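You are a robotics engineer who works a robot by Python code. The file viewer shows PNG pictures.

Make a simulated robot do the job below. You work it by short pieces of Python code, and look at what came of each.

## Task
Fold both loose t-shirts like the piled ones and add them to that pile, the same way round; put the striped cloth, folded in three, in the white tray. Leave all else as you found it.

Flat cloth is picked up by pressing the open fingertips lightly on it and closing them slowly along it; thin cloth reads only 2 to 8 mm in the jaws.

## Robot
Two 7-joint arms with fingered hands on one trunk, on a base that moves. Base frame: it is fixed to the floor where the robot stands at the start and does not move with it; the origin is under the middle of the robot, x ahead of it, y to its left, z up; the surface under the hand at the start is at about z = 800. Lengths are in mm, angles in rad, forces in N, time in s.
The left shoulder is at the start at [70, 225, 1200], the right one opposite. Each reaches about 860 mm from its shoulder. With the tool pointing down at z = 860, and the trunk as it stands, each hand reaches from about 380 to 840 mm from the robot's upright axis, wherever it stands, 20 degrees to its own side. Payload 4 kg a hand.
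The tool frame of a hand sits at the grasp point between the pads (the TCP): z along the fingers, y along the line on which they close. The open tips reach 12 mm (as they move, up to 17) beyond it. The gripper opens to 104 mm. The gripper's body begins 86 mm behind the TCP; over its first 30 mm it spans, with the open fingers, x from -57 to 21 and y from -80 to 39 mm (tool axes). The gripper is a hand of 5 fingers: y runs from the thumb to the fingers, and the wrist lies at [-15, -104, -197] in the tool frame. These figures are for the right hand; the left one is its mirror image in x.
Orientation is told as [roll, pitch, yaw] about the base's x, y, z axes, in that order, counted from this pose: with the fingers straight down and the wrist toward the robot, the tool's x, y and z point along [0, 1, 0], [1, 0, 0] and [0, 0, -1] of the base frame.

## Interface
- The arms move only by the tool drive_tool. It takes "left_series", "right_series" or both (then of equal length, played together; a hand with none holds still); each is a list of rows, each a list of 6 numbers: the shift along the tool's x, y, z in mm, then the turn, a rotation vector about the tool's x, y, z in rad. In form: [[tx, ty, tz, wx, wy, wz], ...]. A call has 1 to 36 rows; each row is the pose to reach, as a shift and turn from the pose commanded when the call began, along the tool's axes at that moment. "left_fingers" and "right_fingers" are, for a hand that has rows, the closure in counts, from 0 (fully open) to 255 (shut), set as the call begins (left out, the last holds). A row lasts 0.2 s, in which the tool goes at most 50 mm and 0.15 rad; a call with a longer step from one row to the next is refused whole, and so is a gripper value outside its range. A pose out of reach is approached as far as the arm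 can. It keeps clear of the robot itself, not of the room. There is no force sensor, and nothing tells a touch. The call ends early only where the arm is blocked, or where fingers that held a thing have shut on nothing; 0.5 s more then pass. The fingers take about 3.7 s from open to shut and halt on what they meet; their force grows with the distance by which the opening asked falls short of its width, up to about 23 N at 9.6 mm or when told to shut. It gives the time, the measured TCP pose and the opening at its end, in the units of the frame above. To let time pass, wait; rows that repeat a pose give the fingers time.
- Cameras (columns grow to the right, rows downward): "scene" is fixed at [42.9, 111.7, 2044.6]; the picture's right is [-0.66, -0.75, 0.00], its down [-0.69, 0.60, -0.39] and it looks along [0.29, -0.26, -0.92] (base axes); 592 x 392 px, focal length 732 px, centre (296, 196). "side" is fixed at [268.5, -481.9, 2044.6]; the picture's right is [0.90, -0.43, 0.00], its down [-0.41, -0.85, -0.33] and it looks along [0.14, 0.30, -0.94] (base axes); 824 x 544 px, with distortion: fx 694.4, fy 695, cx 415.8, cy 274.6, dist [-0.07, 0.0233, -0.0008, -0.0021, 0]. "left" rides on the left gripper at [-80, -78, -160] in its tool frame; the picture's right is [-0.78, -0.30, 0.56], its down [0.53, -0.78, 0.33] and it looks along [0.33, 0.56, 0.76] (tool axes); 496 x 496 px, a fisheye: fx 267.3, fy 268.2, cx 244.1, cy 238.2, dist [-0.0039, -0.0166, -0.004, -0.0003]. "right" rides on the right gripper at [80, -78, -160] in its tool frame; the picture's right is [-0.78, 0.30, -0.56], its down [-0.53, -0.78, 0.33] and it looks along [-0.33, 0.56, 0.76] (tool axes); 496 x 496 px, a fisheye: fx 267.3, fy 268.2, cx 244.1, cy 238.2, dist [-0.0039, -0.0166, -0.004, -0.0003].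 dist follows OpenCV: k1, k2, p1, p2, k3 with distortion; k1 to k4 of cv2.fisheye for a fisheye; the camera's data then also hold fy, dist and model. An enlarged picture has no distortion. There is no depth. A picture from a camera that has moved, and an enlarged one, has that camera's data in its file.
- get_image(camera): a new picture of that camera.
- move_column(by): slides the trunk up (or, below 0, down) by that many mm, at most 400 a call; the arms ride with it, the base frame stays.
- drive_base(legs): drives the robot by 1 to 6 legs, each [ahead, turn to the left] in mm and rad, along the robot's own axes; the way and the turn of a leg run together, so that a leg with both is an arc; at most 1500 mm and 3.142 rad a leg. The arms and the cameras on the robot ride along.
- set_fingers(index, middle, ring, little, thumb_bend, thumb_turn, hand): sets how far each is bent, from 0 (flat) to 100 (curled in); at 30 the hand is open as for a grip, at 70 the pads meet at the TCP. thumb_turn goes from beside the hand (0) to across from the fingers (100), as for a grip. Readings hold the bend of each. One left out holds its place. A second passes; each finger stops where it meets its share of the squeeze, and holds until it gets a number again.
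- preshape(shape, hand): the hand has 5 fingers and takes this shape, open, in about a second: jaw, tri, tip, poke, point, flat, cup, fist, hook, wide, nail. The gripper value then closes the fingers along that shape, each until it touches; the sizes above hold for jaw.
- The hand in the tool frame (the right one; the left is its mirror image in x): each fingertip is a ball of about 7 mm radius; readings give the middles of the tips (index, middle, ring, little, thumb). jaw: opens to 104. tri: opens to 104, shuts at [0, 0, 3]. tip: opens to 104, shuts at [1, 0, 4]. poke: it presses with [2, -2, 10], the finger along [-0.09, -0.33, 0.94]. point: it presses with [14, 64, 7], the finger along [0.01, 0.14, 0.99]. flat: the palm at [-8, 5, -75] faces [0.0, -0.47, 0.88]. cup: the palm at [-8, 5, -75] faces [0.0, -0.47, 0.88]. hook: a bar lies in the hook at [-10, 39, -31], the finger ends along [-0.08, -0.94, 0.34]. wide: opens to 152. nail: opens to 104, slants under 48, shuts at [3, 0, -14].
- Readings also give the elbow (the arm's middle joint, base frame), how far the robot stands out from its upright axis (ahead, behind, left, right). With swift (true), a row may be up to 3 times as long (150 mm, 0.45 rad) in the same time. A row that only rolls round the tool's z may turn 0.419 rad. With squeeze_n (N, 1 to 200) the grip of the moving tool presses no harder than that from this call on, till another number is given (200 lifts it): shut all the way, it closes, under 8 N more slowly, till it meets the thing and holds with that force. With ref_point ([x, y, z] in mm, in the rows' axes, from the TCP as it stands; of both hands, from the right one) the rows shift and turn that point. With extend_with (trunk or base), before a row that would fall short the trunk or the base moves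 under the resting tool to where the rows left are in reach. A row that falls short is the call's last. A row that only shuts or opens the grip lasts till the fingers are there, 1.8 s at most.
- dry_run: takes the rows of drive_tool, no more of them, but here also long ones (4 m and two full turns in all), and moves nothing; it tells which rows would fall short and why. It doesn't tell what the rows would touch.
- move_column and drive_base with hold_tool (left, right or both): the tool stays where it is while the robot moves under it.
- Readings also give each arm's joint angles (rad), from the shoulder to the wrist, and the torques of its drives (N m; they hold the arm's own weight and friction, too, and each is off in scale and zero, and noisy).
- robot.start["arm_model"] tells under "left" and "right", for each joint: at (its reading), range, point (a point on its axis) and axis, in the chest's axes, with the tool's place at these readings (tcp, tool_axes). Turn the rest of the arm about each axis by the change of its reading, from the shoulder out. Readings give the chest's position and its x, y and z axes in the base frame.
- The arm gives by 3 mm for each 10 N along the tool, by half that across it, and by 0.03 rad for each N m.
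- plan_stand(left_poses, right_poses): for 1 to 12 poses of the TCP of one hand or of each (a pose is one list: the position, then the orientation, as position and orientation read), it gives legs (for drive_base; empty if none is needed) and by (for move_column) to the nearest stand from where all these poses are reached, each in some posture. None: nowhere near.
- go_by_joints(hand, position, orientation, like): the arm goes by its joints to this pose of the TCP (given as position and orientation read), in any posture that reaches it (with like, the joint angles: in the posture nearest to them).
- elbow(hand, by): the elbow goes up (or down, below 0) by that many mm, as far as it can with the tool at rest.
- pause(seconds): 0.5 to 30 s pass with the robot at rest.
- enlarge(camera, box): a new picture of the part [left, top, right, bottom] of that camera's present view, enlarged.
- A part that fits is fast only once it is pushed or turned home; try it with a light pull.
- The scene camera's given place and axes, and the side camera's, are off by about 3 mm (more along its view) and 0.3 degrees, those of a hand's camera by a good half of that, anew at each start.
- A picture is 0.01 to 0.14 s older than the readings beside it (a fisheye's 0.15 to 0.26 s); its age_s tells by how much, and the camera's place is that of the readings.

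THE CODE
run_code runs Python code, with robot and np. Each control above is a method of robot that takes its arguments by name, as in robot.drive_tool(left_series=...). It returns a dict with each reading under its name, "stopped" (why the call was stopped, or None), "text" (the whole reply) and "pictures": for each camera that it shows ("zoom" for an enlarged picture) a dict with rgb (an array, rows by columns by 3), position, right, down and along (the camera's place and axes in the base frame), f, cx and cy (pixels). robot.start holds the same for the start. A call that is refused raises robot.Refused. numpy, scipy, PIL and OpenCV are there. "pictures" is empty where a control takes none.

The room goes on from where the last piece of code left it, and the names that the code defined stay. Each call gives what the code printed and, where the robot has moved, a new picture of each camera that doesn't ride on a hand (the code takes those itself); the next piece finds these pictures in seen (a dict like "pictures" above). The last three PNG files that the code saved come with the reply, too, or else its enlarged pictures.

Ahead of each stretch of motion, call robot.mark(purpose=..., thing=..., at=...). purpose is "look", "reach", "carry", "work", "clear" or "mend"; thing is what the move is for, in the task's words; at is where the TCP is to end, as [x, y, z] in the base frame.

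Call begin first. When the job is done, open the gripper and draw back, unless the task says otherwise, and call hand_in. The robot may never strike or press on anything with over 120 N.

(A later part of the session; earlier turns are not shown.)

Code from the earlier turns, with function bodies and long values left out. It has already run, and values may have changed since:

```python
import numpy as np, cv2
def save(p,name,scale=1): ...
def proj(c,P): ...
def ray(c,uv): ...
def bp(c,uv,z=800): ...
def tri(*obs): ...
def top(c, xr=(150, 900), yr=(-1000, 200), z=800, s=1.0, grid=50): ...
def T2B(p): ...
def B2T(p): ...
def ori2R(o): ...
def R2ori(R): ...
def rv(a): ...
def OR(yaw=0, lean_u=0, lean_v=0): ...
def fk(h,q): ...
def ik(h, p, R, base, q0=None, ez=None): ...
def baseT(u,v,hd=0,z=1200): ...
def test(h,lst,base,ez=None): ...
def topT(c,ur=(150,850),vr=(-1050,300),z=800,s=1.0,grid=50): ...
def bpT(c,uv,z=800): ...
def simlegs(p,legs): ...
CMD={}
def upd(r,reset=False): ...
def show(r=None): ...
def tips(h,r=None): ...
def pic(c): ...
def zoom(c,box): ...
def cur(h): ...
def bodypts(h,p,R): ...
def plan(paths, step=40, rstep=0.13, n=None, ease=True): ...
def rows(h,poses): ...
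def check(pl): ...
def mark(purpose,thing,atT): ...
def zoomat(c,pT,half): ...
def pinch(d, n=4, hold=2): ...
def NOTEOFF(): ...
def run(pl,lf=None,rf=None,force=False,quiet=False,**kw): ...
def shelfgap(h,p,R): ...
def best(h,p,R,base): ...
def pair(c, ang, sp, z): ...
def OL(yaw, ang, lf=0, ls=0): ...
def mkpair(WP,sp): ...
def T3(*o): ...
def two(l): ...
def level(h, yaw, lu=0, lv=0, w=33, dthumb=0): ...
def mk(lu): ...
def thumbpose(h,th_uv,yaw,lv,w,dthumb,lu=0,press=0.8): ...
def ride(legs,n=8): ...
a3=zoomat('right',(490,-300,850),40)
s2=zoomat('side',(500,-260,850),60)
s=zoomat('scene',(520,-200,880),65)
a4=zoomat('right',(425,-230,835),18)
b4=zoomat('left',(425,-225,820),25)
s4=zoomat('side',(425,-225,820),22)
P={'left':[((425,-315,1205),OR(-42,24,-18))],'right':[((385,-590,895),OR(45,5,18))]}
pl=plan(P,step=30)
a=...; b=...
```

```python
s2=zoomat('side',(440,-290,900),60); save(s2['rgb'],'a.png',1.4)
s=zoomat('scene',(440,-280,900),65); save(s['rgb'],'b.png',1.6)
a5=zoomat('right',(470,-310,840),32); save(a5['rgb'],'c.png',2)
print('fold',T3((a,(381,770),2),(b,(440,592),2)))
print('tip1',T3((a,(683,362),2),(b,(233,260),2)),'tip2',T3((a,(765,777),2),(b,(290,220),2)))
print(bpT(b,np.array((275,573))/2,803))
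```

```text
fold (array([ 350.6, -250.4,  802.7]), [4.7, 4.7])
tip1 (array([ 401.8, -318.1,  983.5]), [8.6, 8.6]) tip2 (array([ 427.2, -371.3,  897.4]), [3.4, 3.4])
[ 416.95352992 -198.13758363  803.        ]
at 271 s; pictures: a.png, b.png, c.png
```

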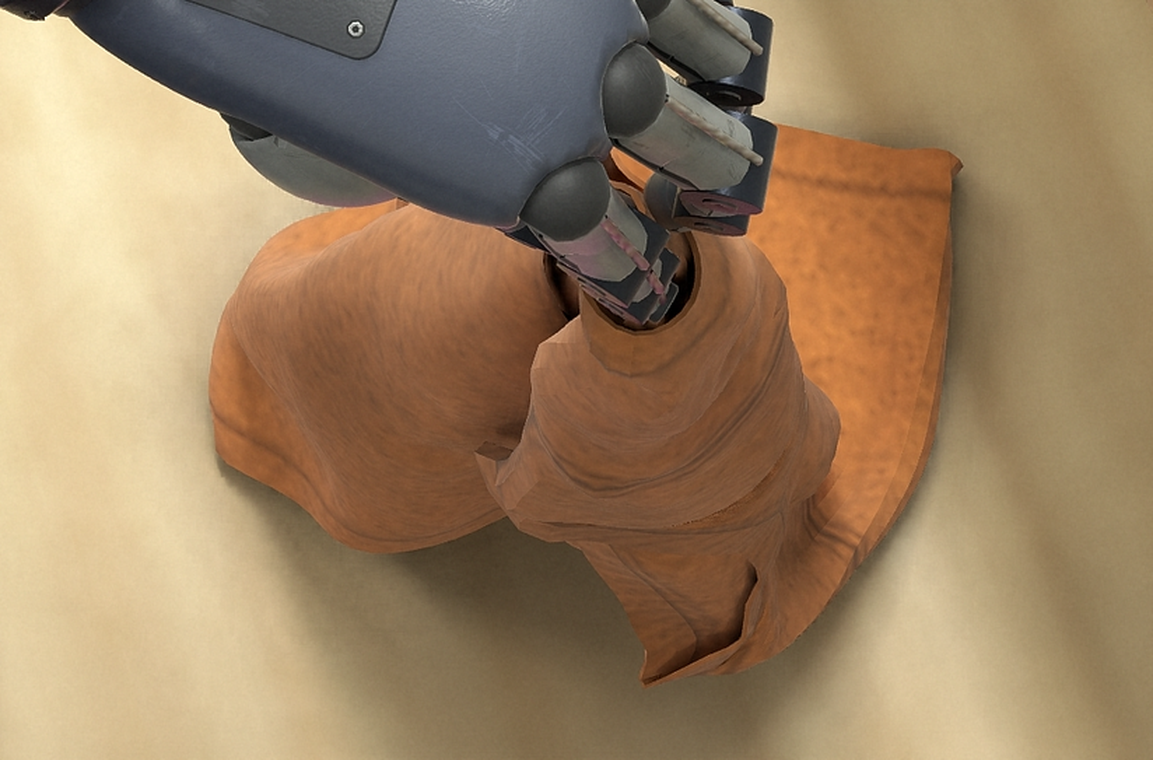

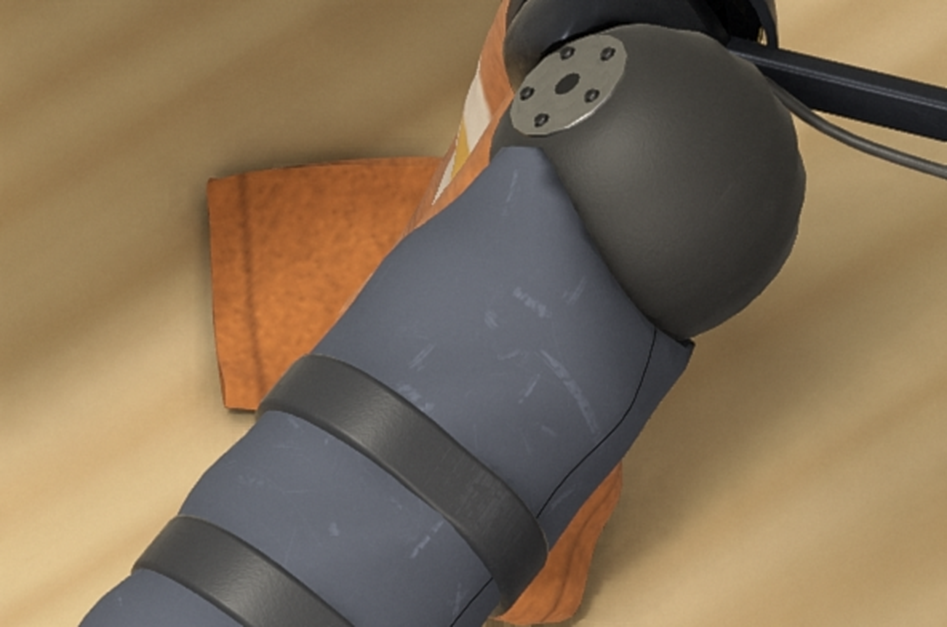

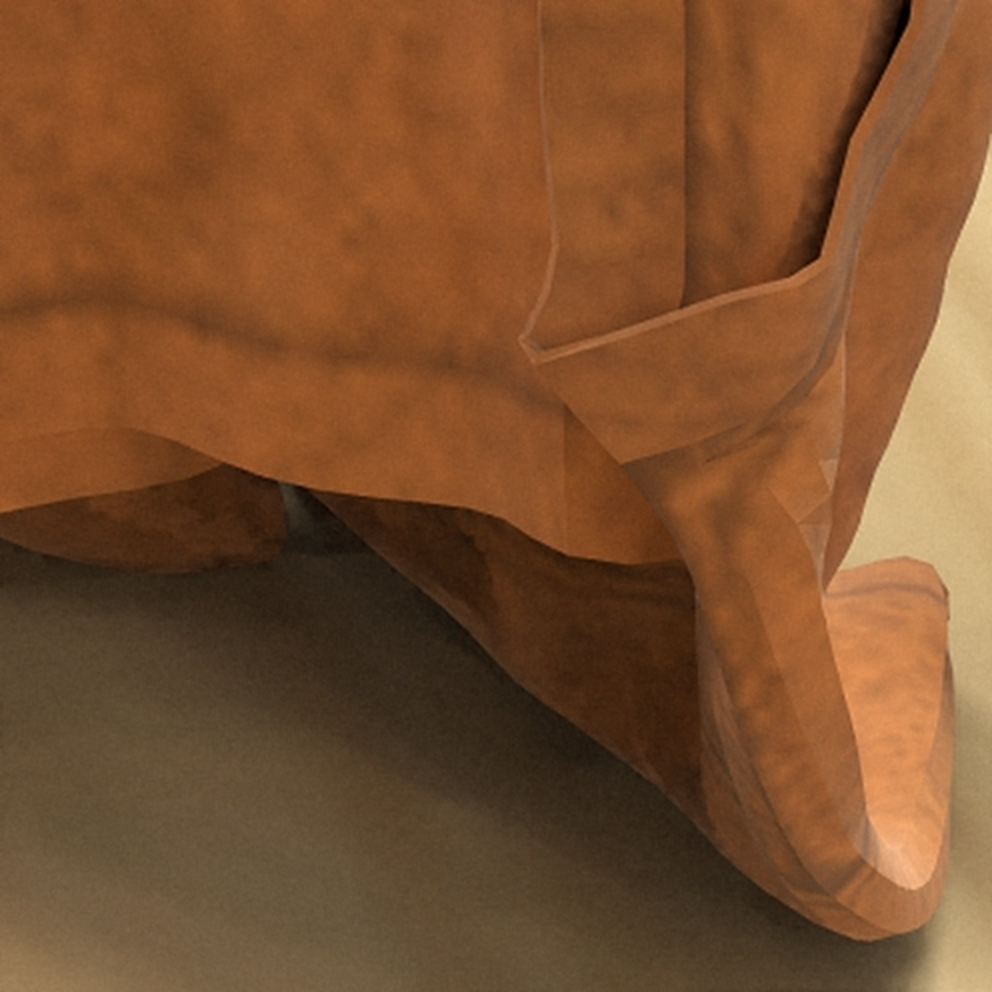

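```python
P={'left':[((455,-385,1110),OR(-42,22,-18)),((510,-455,990),OR(-40,20,-15)),((560,-490,905),OR(-38,20,-12))],
   'right':[((375,-600,895),OR(45,5,18)),((360,-615,895),OR(42,5,15)),((350,-625,895),OR(40,5,14))]}
pl=plan(P,step=42)
if check(pl):
    run(pl)
    a=zoomat('right',(450,-300,820),85); save(a['rgb'],'a.png',2)
    s2=zoomat('side',(470,-300,820),110); save(s2['rgb'],'b.png',1.3)
    s=zoomat('scene',(470,-300,820),110); save(s['rgb'],'c.png',1.6)
```

```text
left 11 rows; shelf gap 32
right 11 rows; shelf gap 189
hand gap 105
every row is in reach
t 273.7 stopped None base [ -35. -395.] -0.011 chest z 1200.1
left [ 559.2 -489.5  904.5] dev [-0.8  0.5 -0.5] w 0.0 el [ 349.  -89. 1132.] q [ 1.37  0.3  -1.79  1.62  0.28 -0.73  1.33]
right [ 348.7 -624.7  895.2] dev [-1.3  0.3  0.2] w 62.8 el [  56. -948. 1180.] q [ 0.7   1.53 -1.23  2.3   1.14 -0.32  0.2 ]
at 274 s; pictures: scene, side, a.png, b.png, c.png
```

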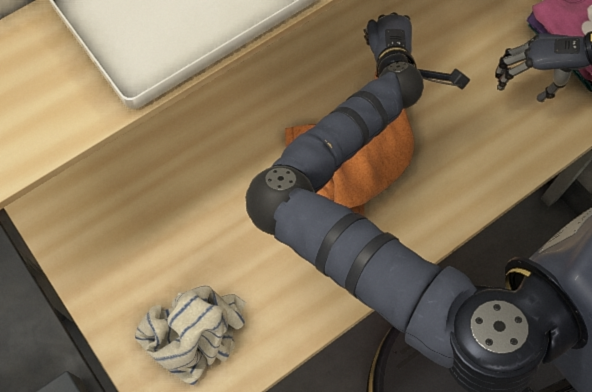

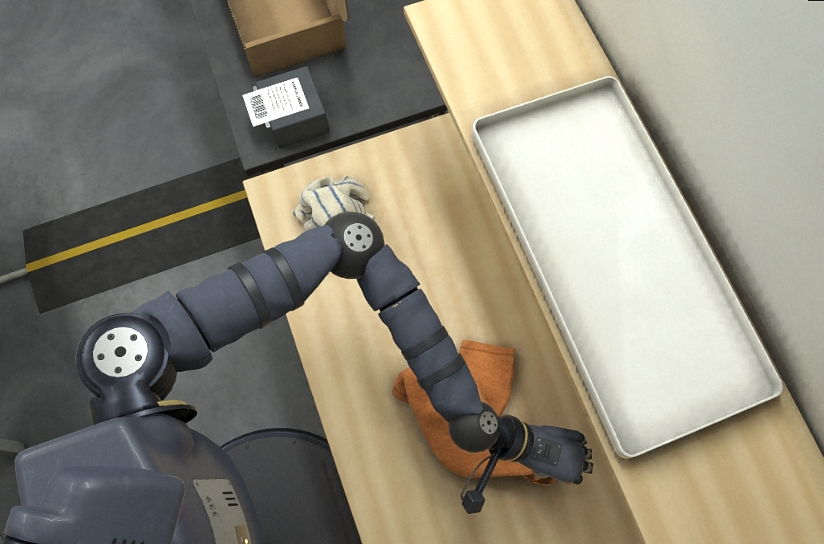

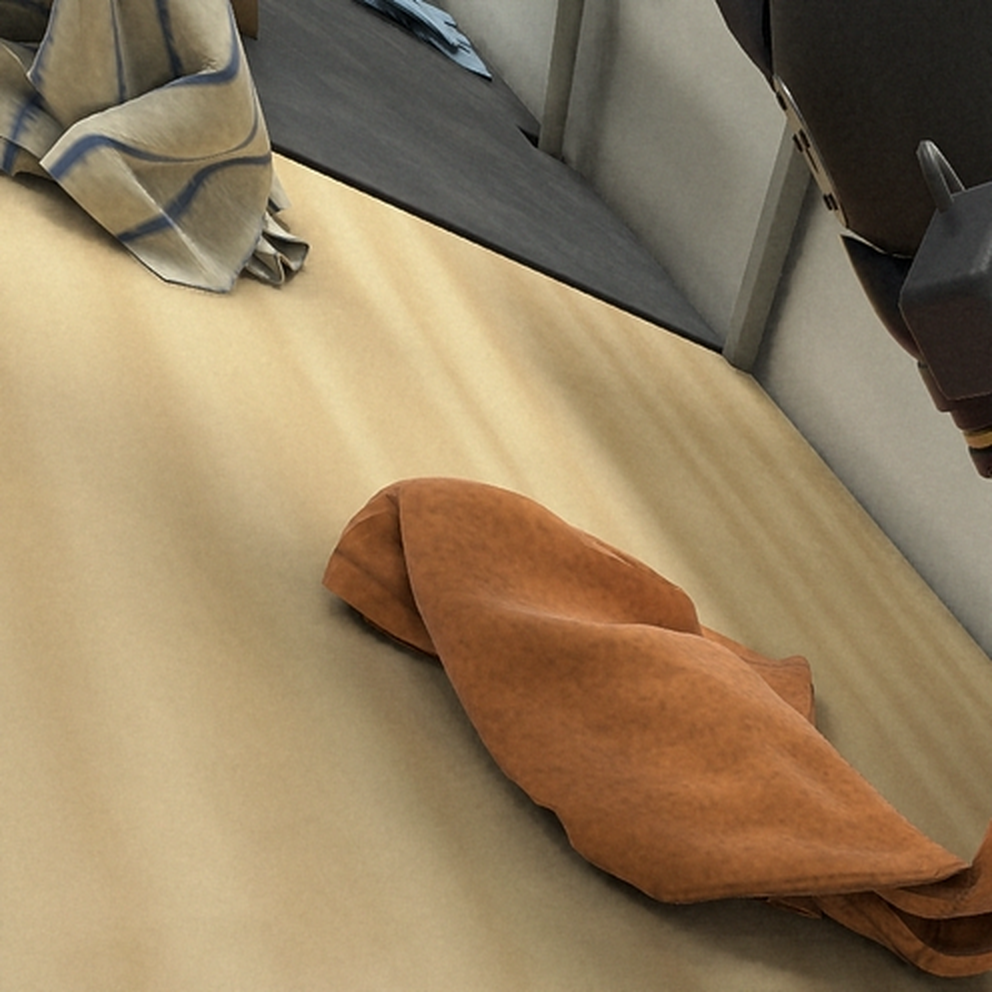

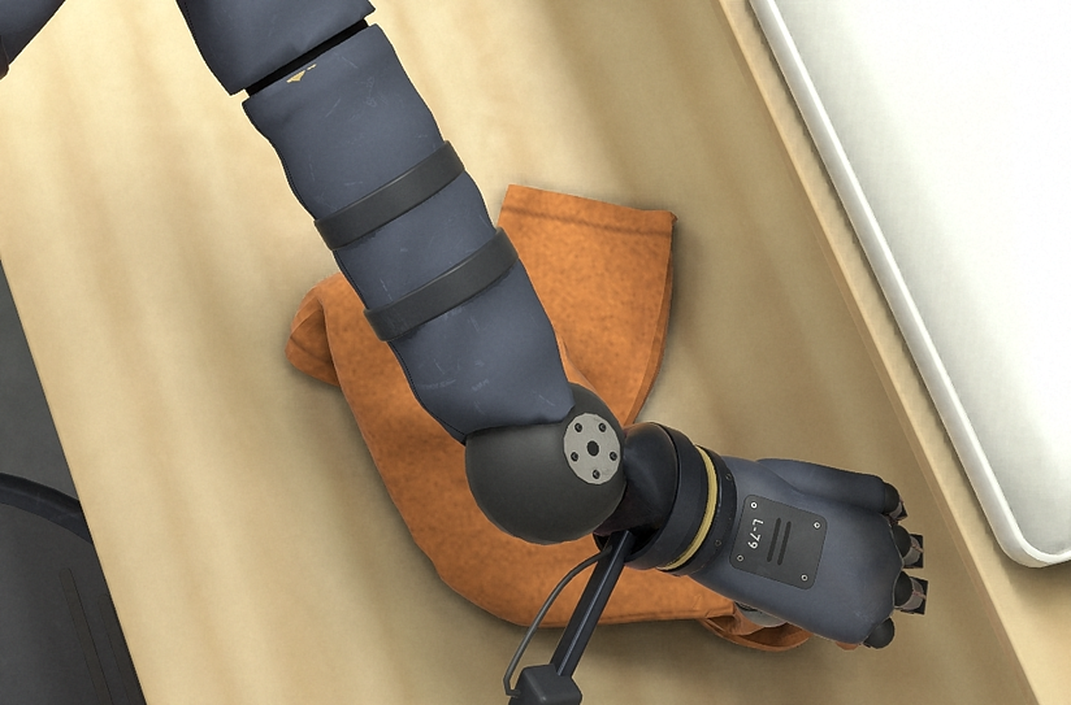

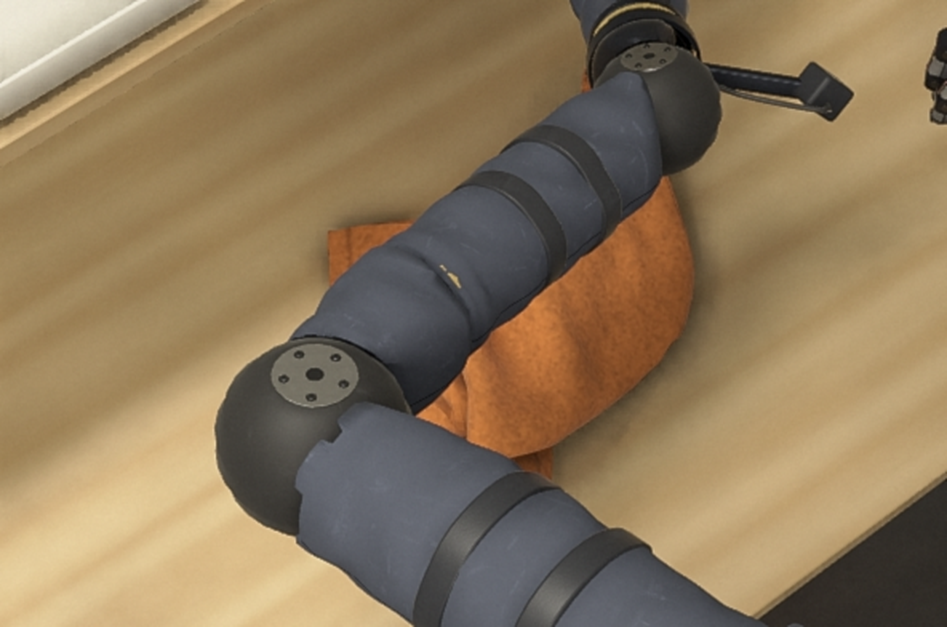

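```python
p,R=cur('left')
pl0={'left':[(p+d,R) for d in (np.array([3,-4,-6]),np.array([5,-8,-12]),np.array([5,-10,-12]),np.array([2,-8,0]))]}
CM=CMD['left']; CMD['left']=(T2B(pl0['left'][-1][0]),R)
pl1=plan({'left':[((535,-460,945),OR(-38,18,-12)),((470,-290,950),OR(-40,10,-8)),((420,-130,905),OR(-45,0,-5))]},step=44)
CMD['left']=CM
pl={'left':pl0['left']+pl1['left']}
if check(pl):
    mark('reach','orange t-shirt: hem corner',(410,-200,812))
    run(pl,lf=177)
    b=zoomat('left',(410,-230,810),90); save(b['rgb'],'a.png',2)
    s2=zoomat('side',(470,-300,820),110); save(s2['rgb'],'b.png',1.3)
    s=zoomat('scene',(470,-300,820),110); save(s['rgb'],'c.png',1.6)
```

```text
left 15 rows; shelf gap 76
every row is in reach
t 277.8 stopped None base [ -35. -395.] -0.011 chest z 1200.5
left [ 419.8 -129.7  905.9] dev [-0.2  0.3  0.9] w 31.9 el [ 127.  149. 1207.] q [ 1.75  1.35 -2.13  2.05  1.61 -0.52 -0.17]
right [ 349.5 -624.6  895.4] dev [-0.5  0.4  0.4] w 62.8 el [  57. -948. 1180.] q [ 0.7   1.53 -1.24  2.3   1.15 -0.32  0.2 ]
at 278 s; pictures: scene, side, a.png, b.png, c.png
```

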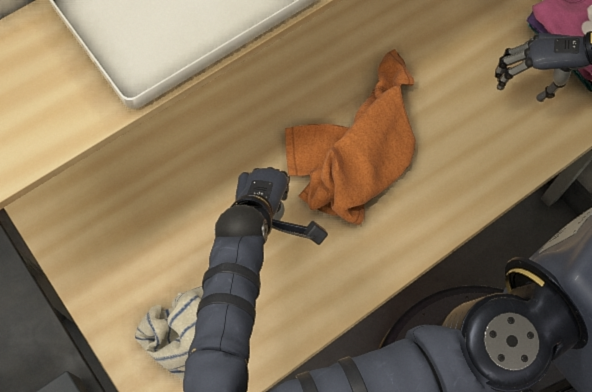

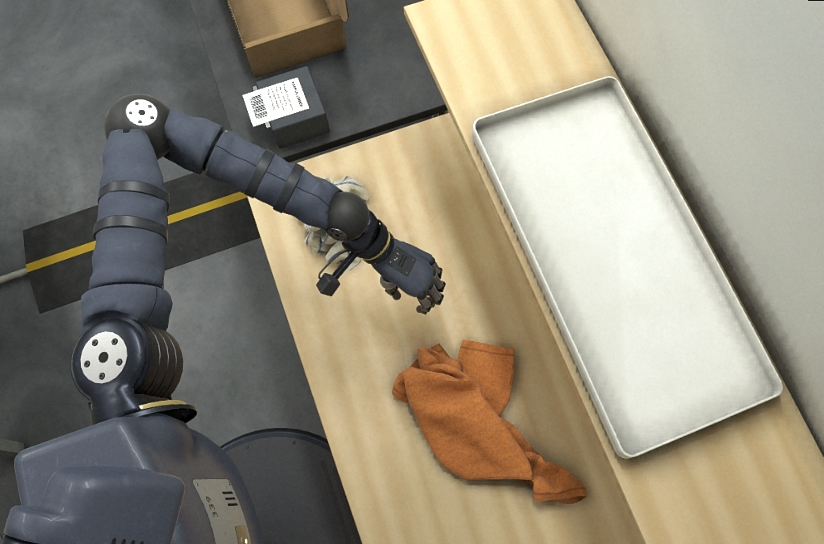

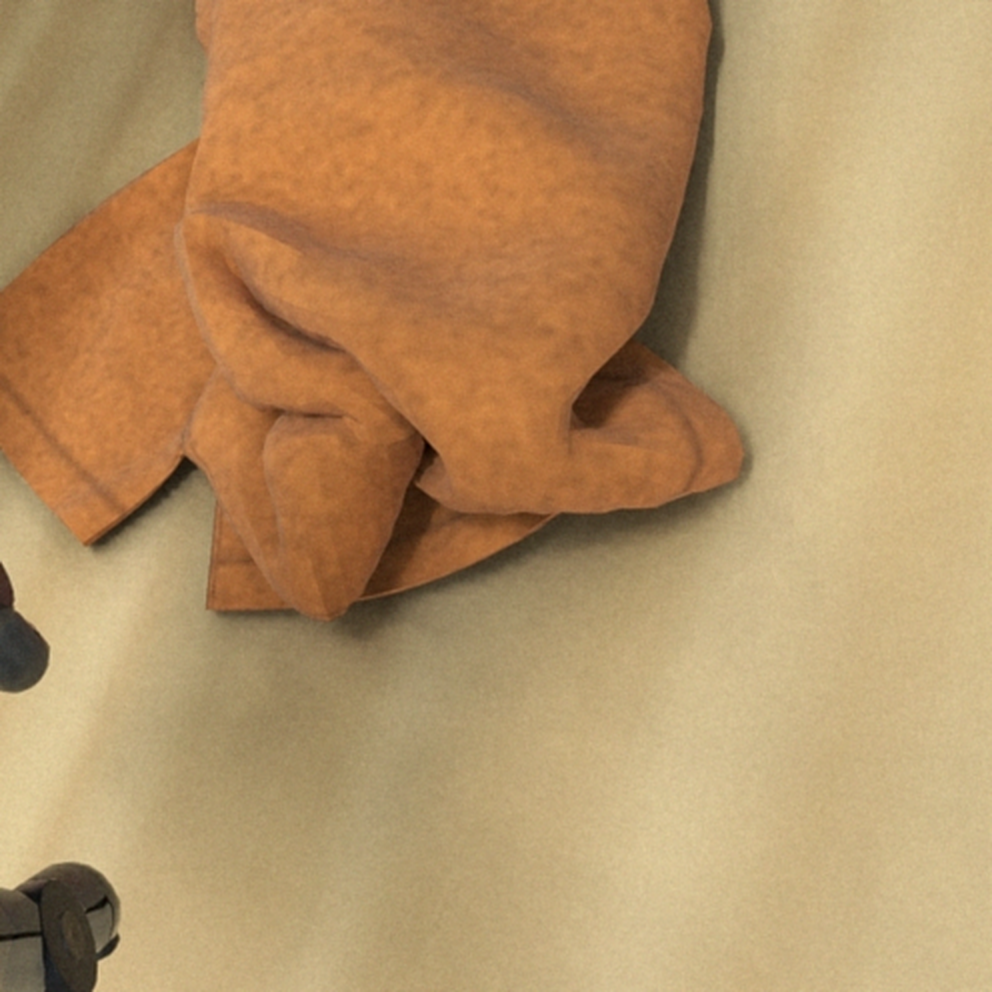

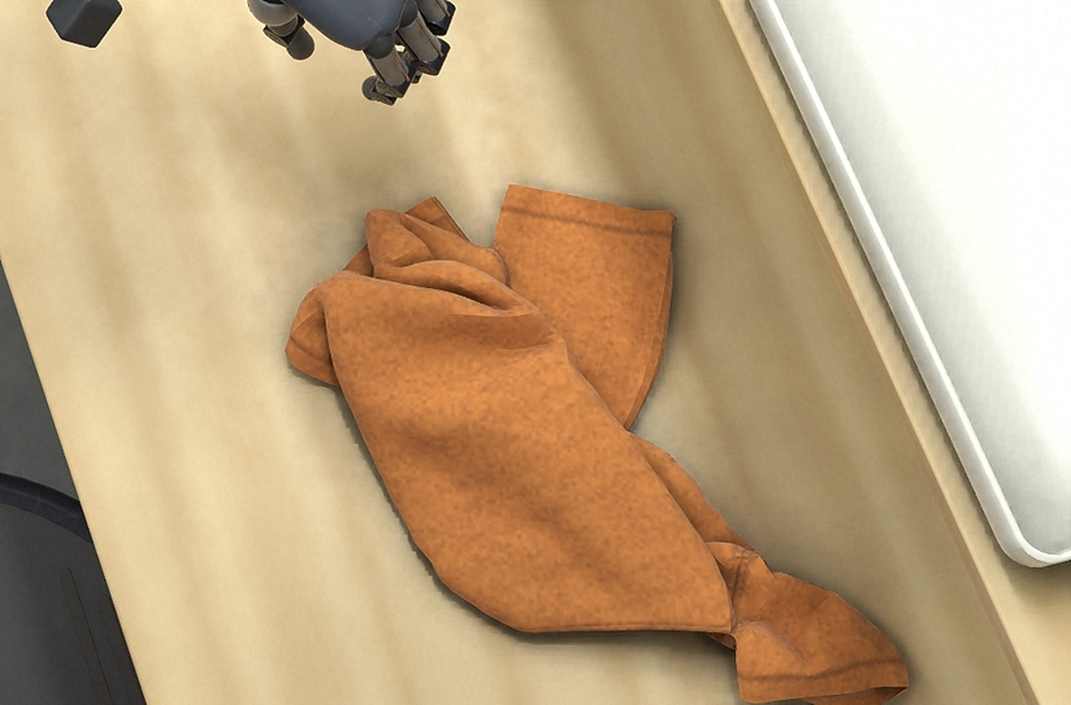

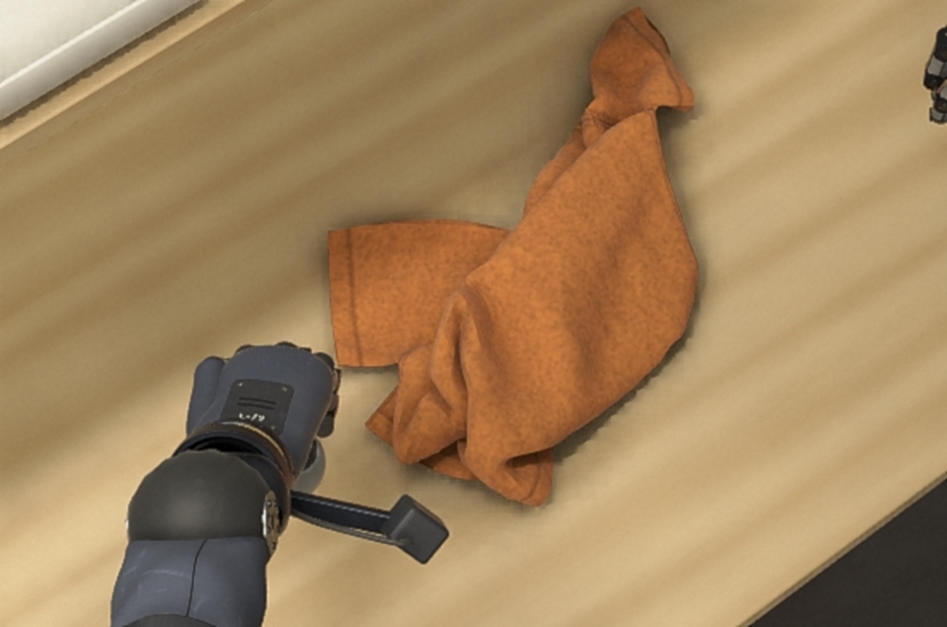

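```python
print(T3((b,(207,608),2),(s2,(436,197),1.3)),T3((b,(325,617),2),(s2,(371,212),1.3)))
save(np.hstack([topT(b,(380,520),(-300,-160),803,5,10),topT(s2,(380,520),(-300,-160),803,5,10)]),'a.png',1)
```

```text
(array([ 453. , -196.4,  807. ]), [0.2, 0.2]) (array([ 413.4, -195.1,  825.1]), [0.0, 0.0])
at 278 s; pictures: a.png
```

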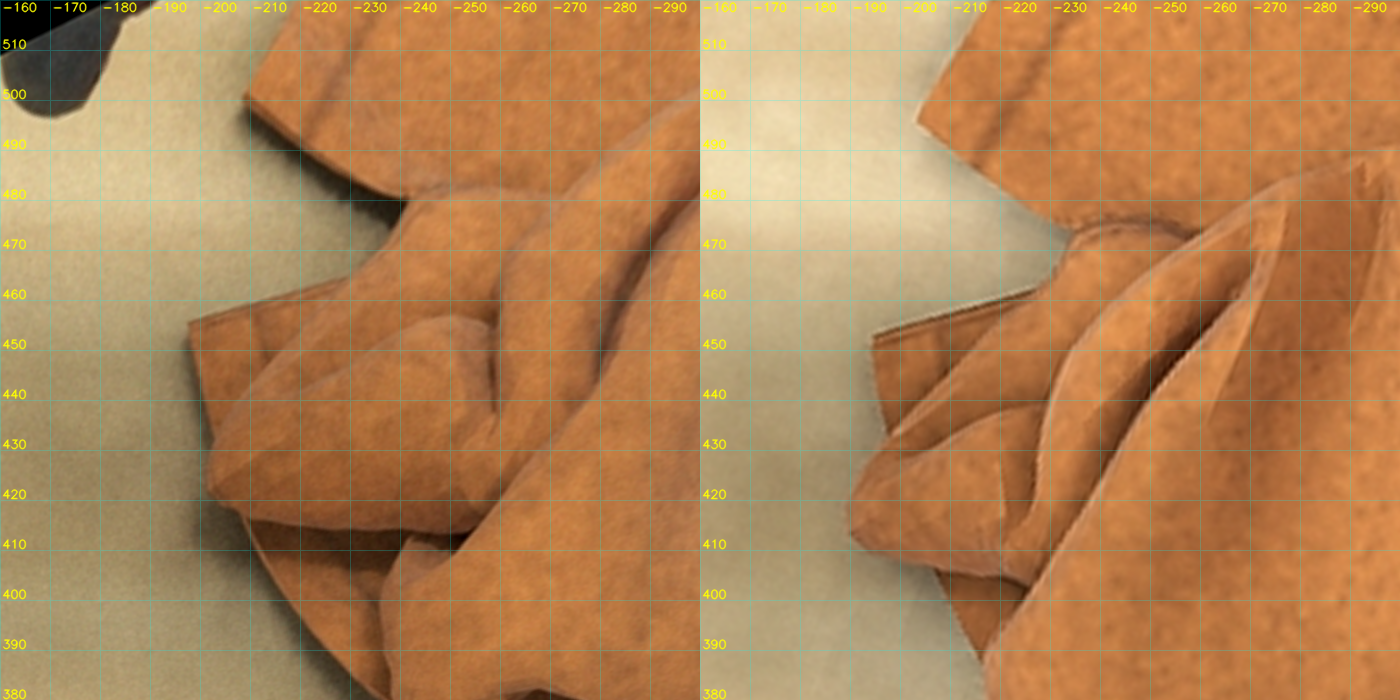

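```python
R,zc=level('left',-40,0,0,34,0)
g=np.array([448.5,-204,zc-0.6])
print(zc,np.round([g+B2T(R@np.array(t)) for t in ([-6,24,4],[11,24,4],[28,24,0],[0,-24,2.5])],0).tolist())
pl=plan({'left':[(g+[0,6,38],R),(g+[0,1,12],R),(g,R)]},step=24)
if check(pl):
    run(pl,lf=170)
    print(np.round(tips('left'),1).tolist())
    b=zoomat('left',g,60); save(b['rgb'],'a.png',2)
    s2=zoomat('side',g,25); save(s2['rgb'],'b.png',1.1)
```

```text
812.0272187343156 [[463.0, -224.0, 808.0], [474.0, -211.0, 808.0], [485.0, -198.0, 812.0], [430.0, -189.0, 808.0]]
left 7 rows; shelf gap 144
every row is in reach
t 279.5 stopped None base [ -35. -395.] -0.011 chest z 1201.8
left [ 448.  -203.8  813.2] dev [-0.5  0.2  1.8] w 34.3 el [ 222.  101. 1163.] q [ 1.41  1.01 -2.02  1.95  0.76 -0.47  0.72]
right [ 349.3 -624.6  895.4] dev [-0.7  0.4  0.4] w 62.8 el [  57. -948. 1180.] q [ 0.7   1.53 -1.24  2.3   1.14 -0.32  0.2 ]
[[463.8, -224.3, 810.5], [473.6, -210.7, 810.3], [484.3, -197.6, 814.5], [494.6, -188.6, 826.2], [428.6, -188.4, 809.7]]
at 280 s; pictures: scene, side, a.png, b.png
```

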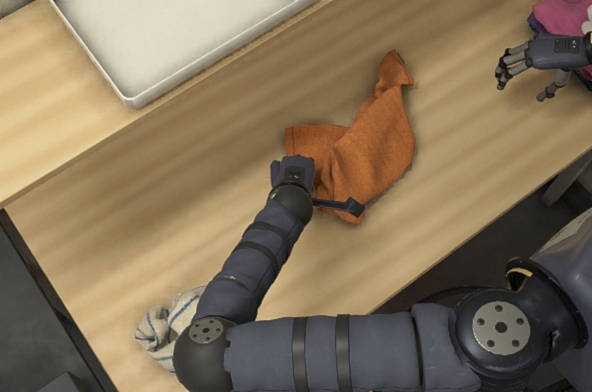

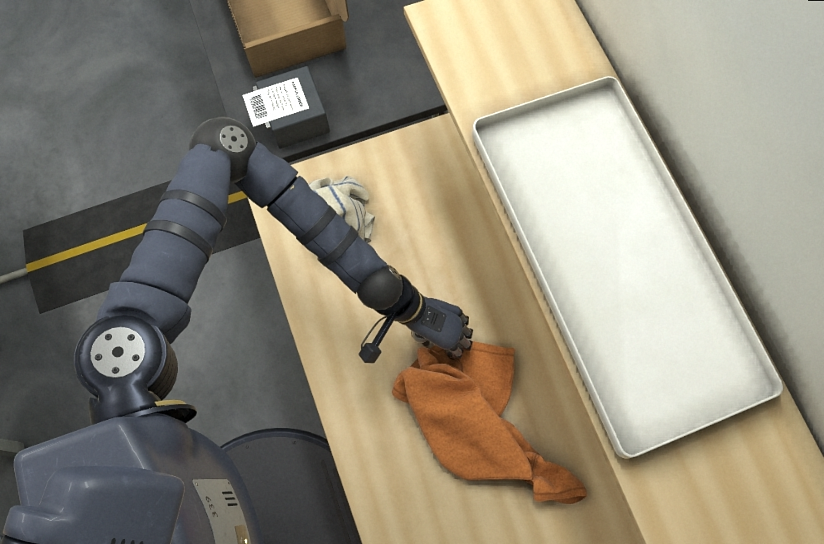

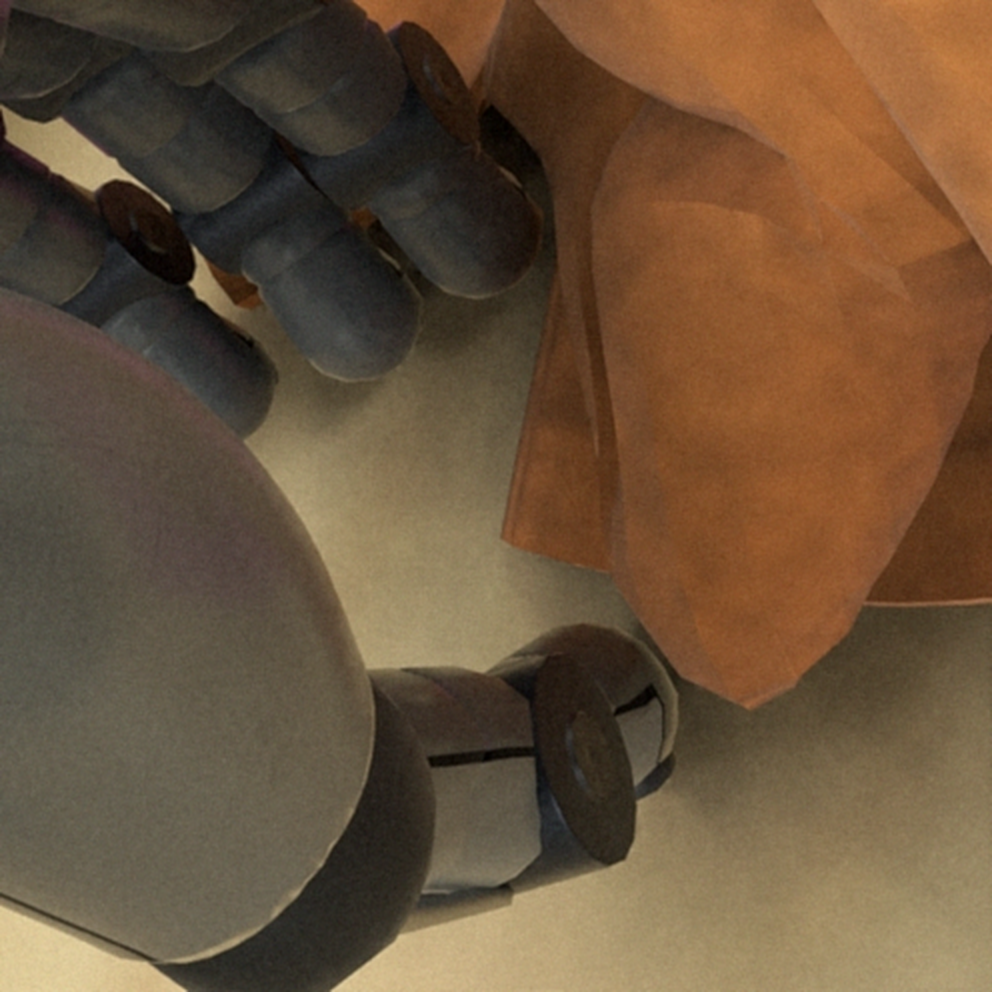

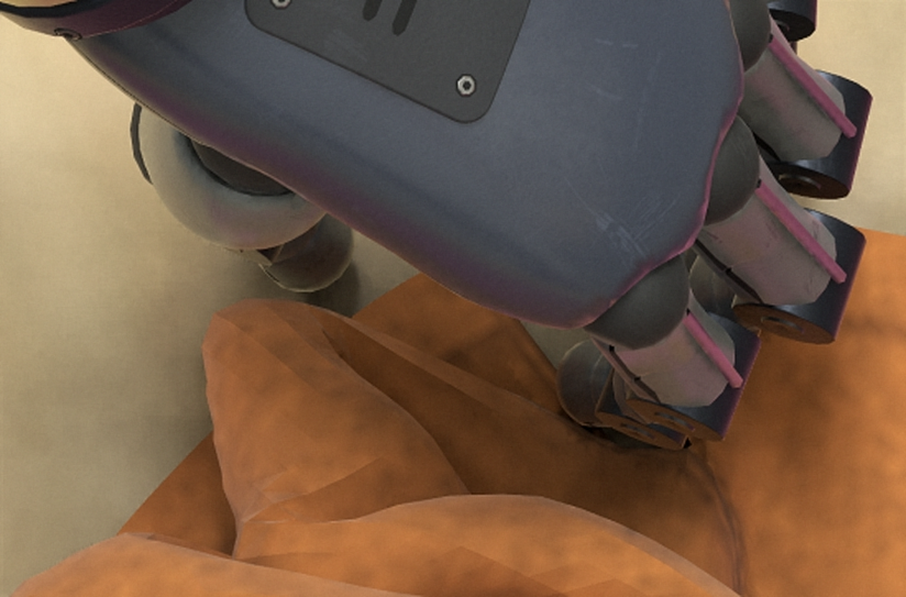

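```python
for z in (803,807): print([np.round(bpT(b,np.array(q)/2,z),1) for q in ((503,538),(610,570),(548,300),(600,450))])
save(topT(b,(410,490),(-250,-170),805,10,10),'a.png',1)
```

```text
[array([ 450.6, -198. ,  803. ]), array([ 438., -200.,  803.]), array([ 457.4, -221.1,  803. ]), array([ 444.4, -209.7,  803. ])]
[array([ 447.8, -198.3,  807. ]), array([ 435.5, -200.3,  807. ]), array([ 454.4, -220.9,  807. ]), array([ 441.8, -209.8,  807. ])]
at 280 s; pictures: a.png
```

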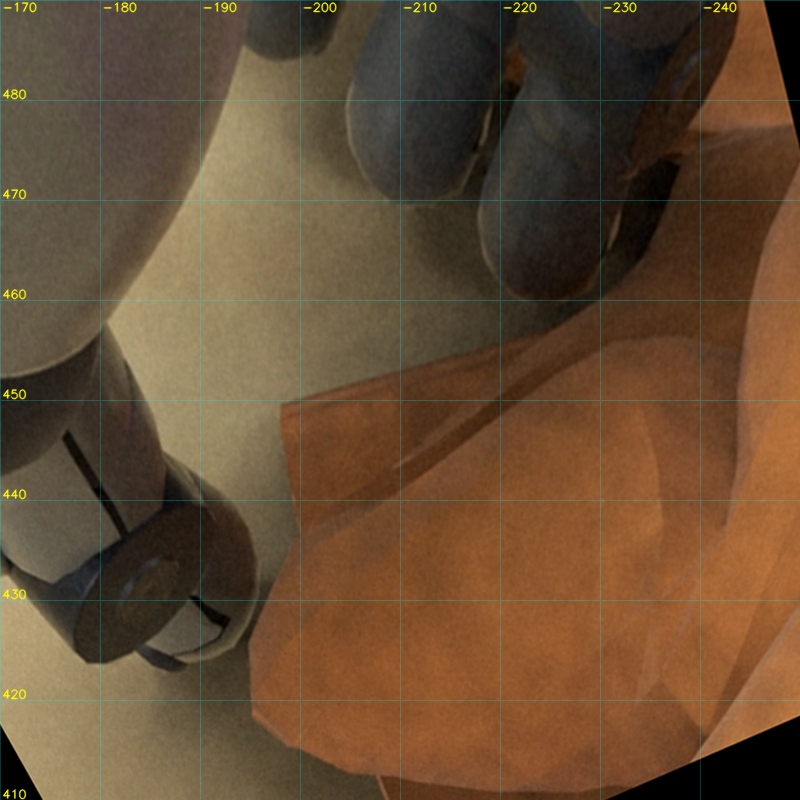

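```python
pinch({'left':(-4.5,-4.5,0)},n=2,hold=4)
p,R=cur('left')
pl=plan({'left':[(p+[4,14,14],R),(p+[0,45,60],R)]},step=18)
mark('work','orange t-shirt: spread it out',(430,-200,1130))
run(pl)
b=zoomat('left',cur('left')[0]+[0,-15,-25],95); save(b['rgb'],'a.png',2)
a=zoomat('right',cur('left')[0]+[0,-15,-25],35); save(a['rgb'],'b.png',2)
```

```text
t 281.2 stopped None base [ -35. -395.] -0.011 chest z 1201.7
left [ 444.  -208.4  813.3] dev [0.  0.1 1.9] w 0.0 el [ 221.  101. 1160.] q [ 1.39  1.01 -2.01  1.96  0.73 -0.48  0.74]
right [ 349.2 -624.8  895.4] dev [-0.8  0.2  0.4] w 62.8 el [  57. -948. 1180.] q [ 0.7   1.53 -1.24  2.3   1.14 -0.32  0.2 ]
t 282.9 stopped None base [ -35. -395.] -0.011 chest z 1200.9
left [ 443.3 -162.8  871.9] dev [-0.7  0.7  0.5] w 0.0 el [ 183.  127. 1204.] q [ 1.67  1.16 -2.14  2.04  1.08 -0.48  0.43]
right [ 349.4 -624.5  895.5] dev [-0.6  0.5  0.5] w 62.8 el [  57. -948. 1180.] q [ 0.7   1.53 -1.24  2.3   1.14 -0.32  0.2 ]
at 283 s; pictures: scene, side, a.png, b.png
```

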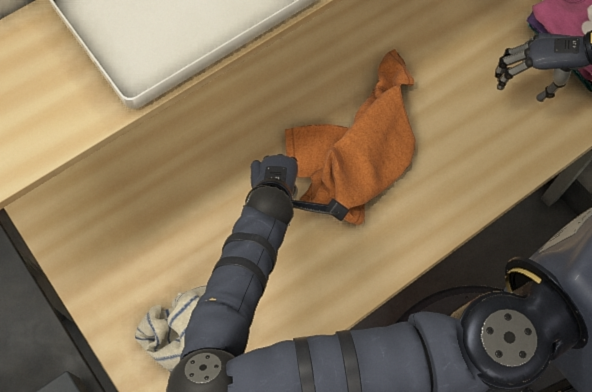

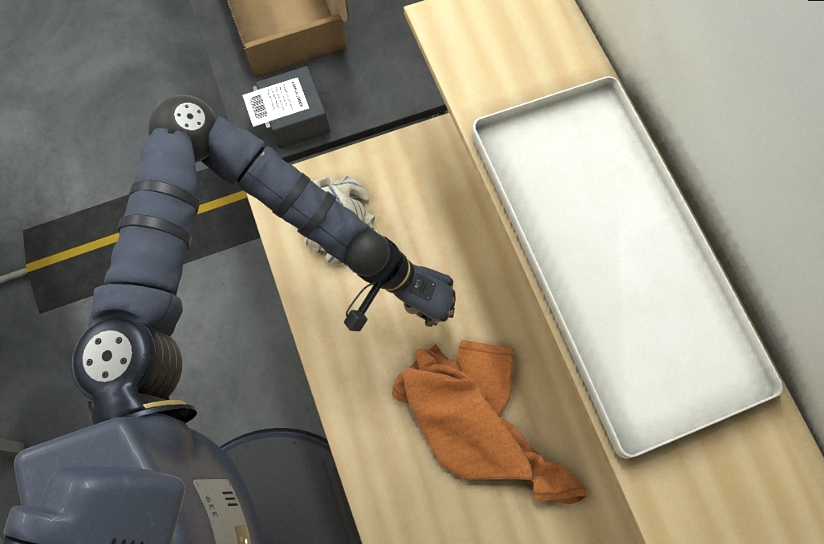

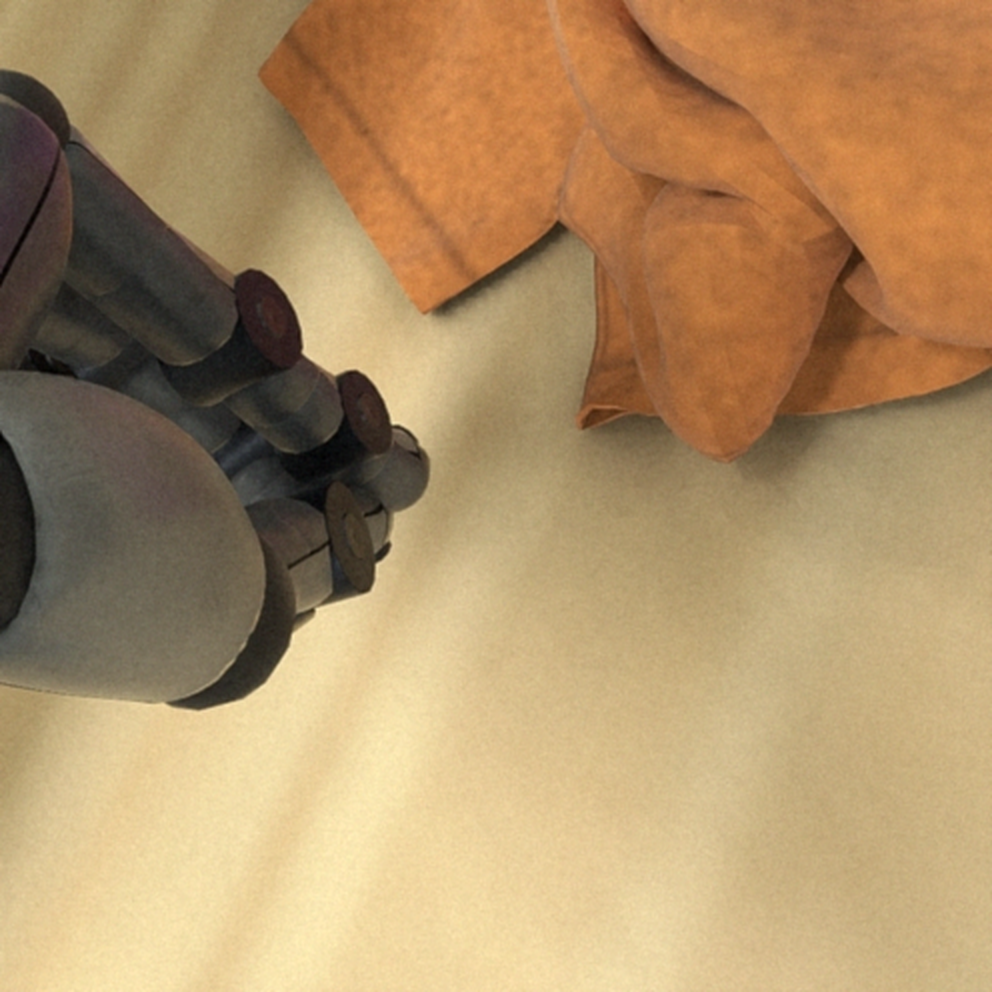

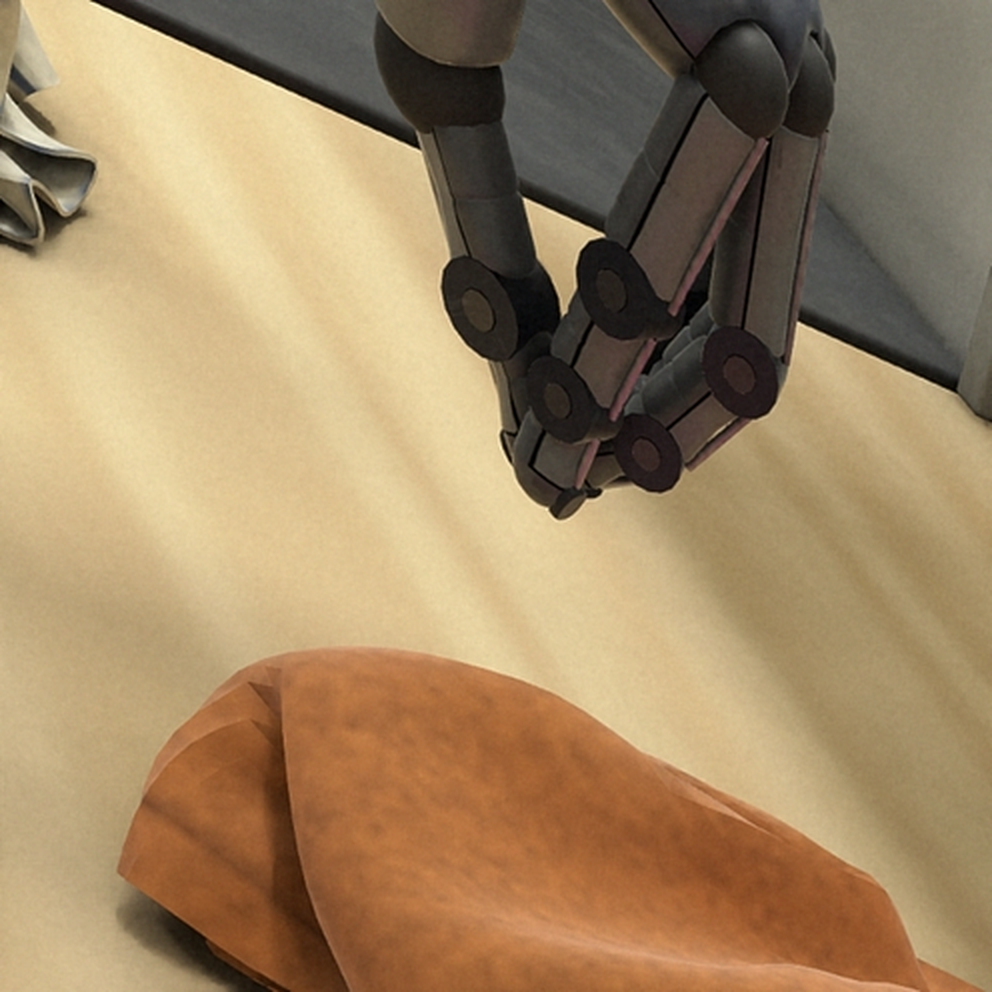

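```python
b=zoomat('left',(445,-212,812),38); save(b['rgb'],'a.png',2)
s2=zoomat('side',(445,-212,812),20); save(s2['rgb'],'b.png',1.2)
s=zoomat('scene',(445,-212,812),22); save(s['rgb'],'c.png',1.6)
```

```text
at 283 s; pictures: a.png, b.png, c.png
```

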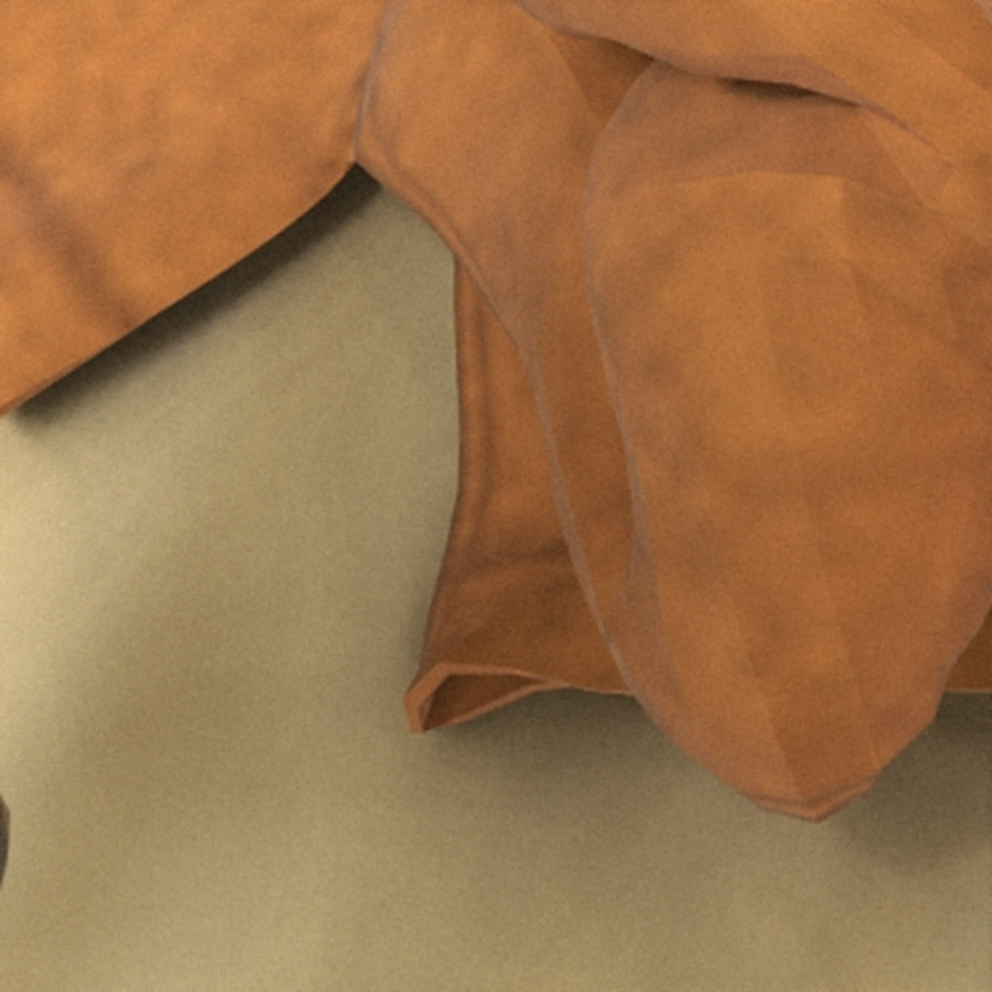

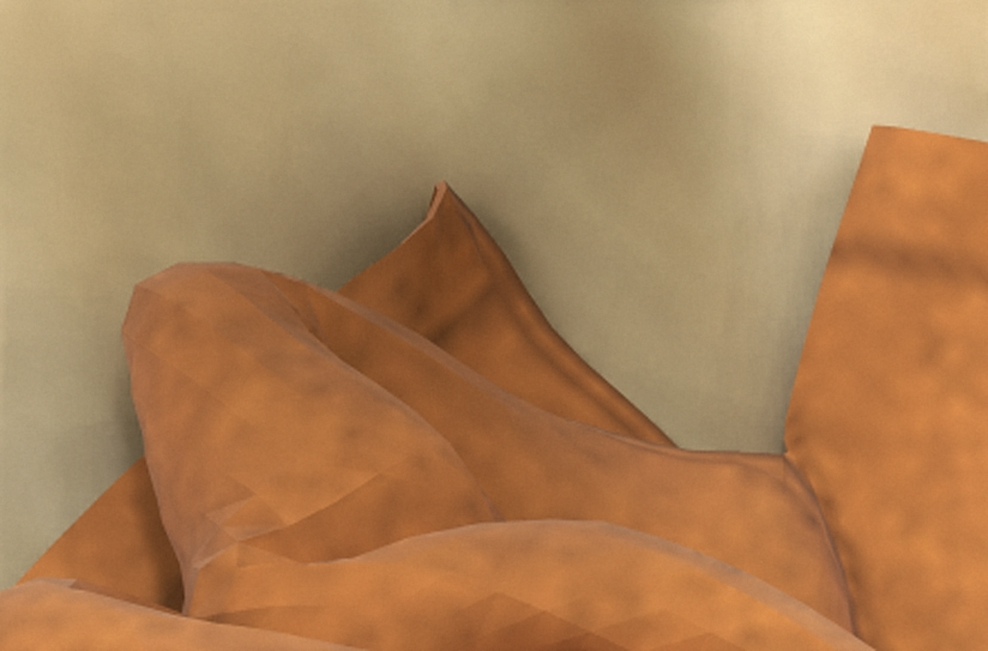

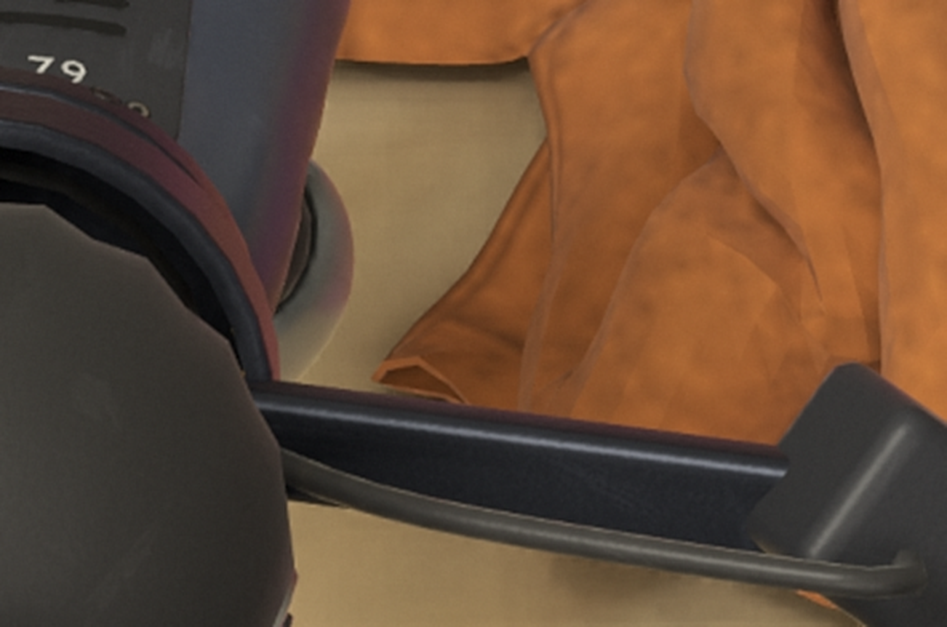

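```python
print('tip',T3((b,(415,725),2),(s2,(441,184),1.2)), T3((b,(415,725),2),(s,(374,378),1.6)))
print('armpit',T3((b,(357,162),2),(s2,(786,453),1.2)))
print('nose',T3((b,(815,815),2),(s2,(133,290),1.2)))
for z in (805,815):
  print(z,[np.round(bpT(b,np.array(q)/2,z)[:2]).tolist() for q in ((455,255),(525,350),(560,510),(630,690))],[np.round(bpT(s2,np.array(q)/1.2,z)[:2]).tolist() for q in ((680,450),(550,415),(440,350),(340,293))])
save(np.hstack([topT(b,(400,490),(-255,-175),806,8,10),topT(s2,(400,490),(-255,-175),806,8,10)]),'a.png',1)
```

```text
tip (array([ 444.6, -193.7,  808.5]), [0.5, 0.5]) (array([ 446.9, -195.7,  805.9]), [1.7, 1.7])
armpit (array([ 469.6, -235.6,  807.8]), [0.4, 0.4])
nose (array([ 406.9, -196.2,  826.3]), [0.0, 0.0])
805 [[459.0, -231.0], [450.0, -225.0], [442.0, -214.0], [431.0, -203.0]] [[459.0, -230.0], [447.0, -221.0], [438.0, -210.0], [430.0, -200.0]]
815 [[453.0, -229.0], [445.0, -223.0], [437.0, -212.0], [427.0, -201.0]] [[458.0, -232.0], [446.0, -223.0], [437.0, -212.0], [429.0, -202.0]]
at 283 s; pictures: a.png
```

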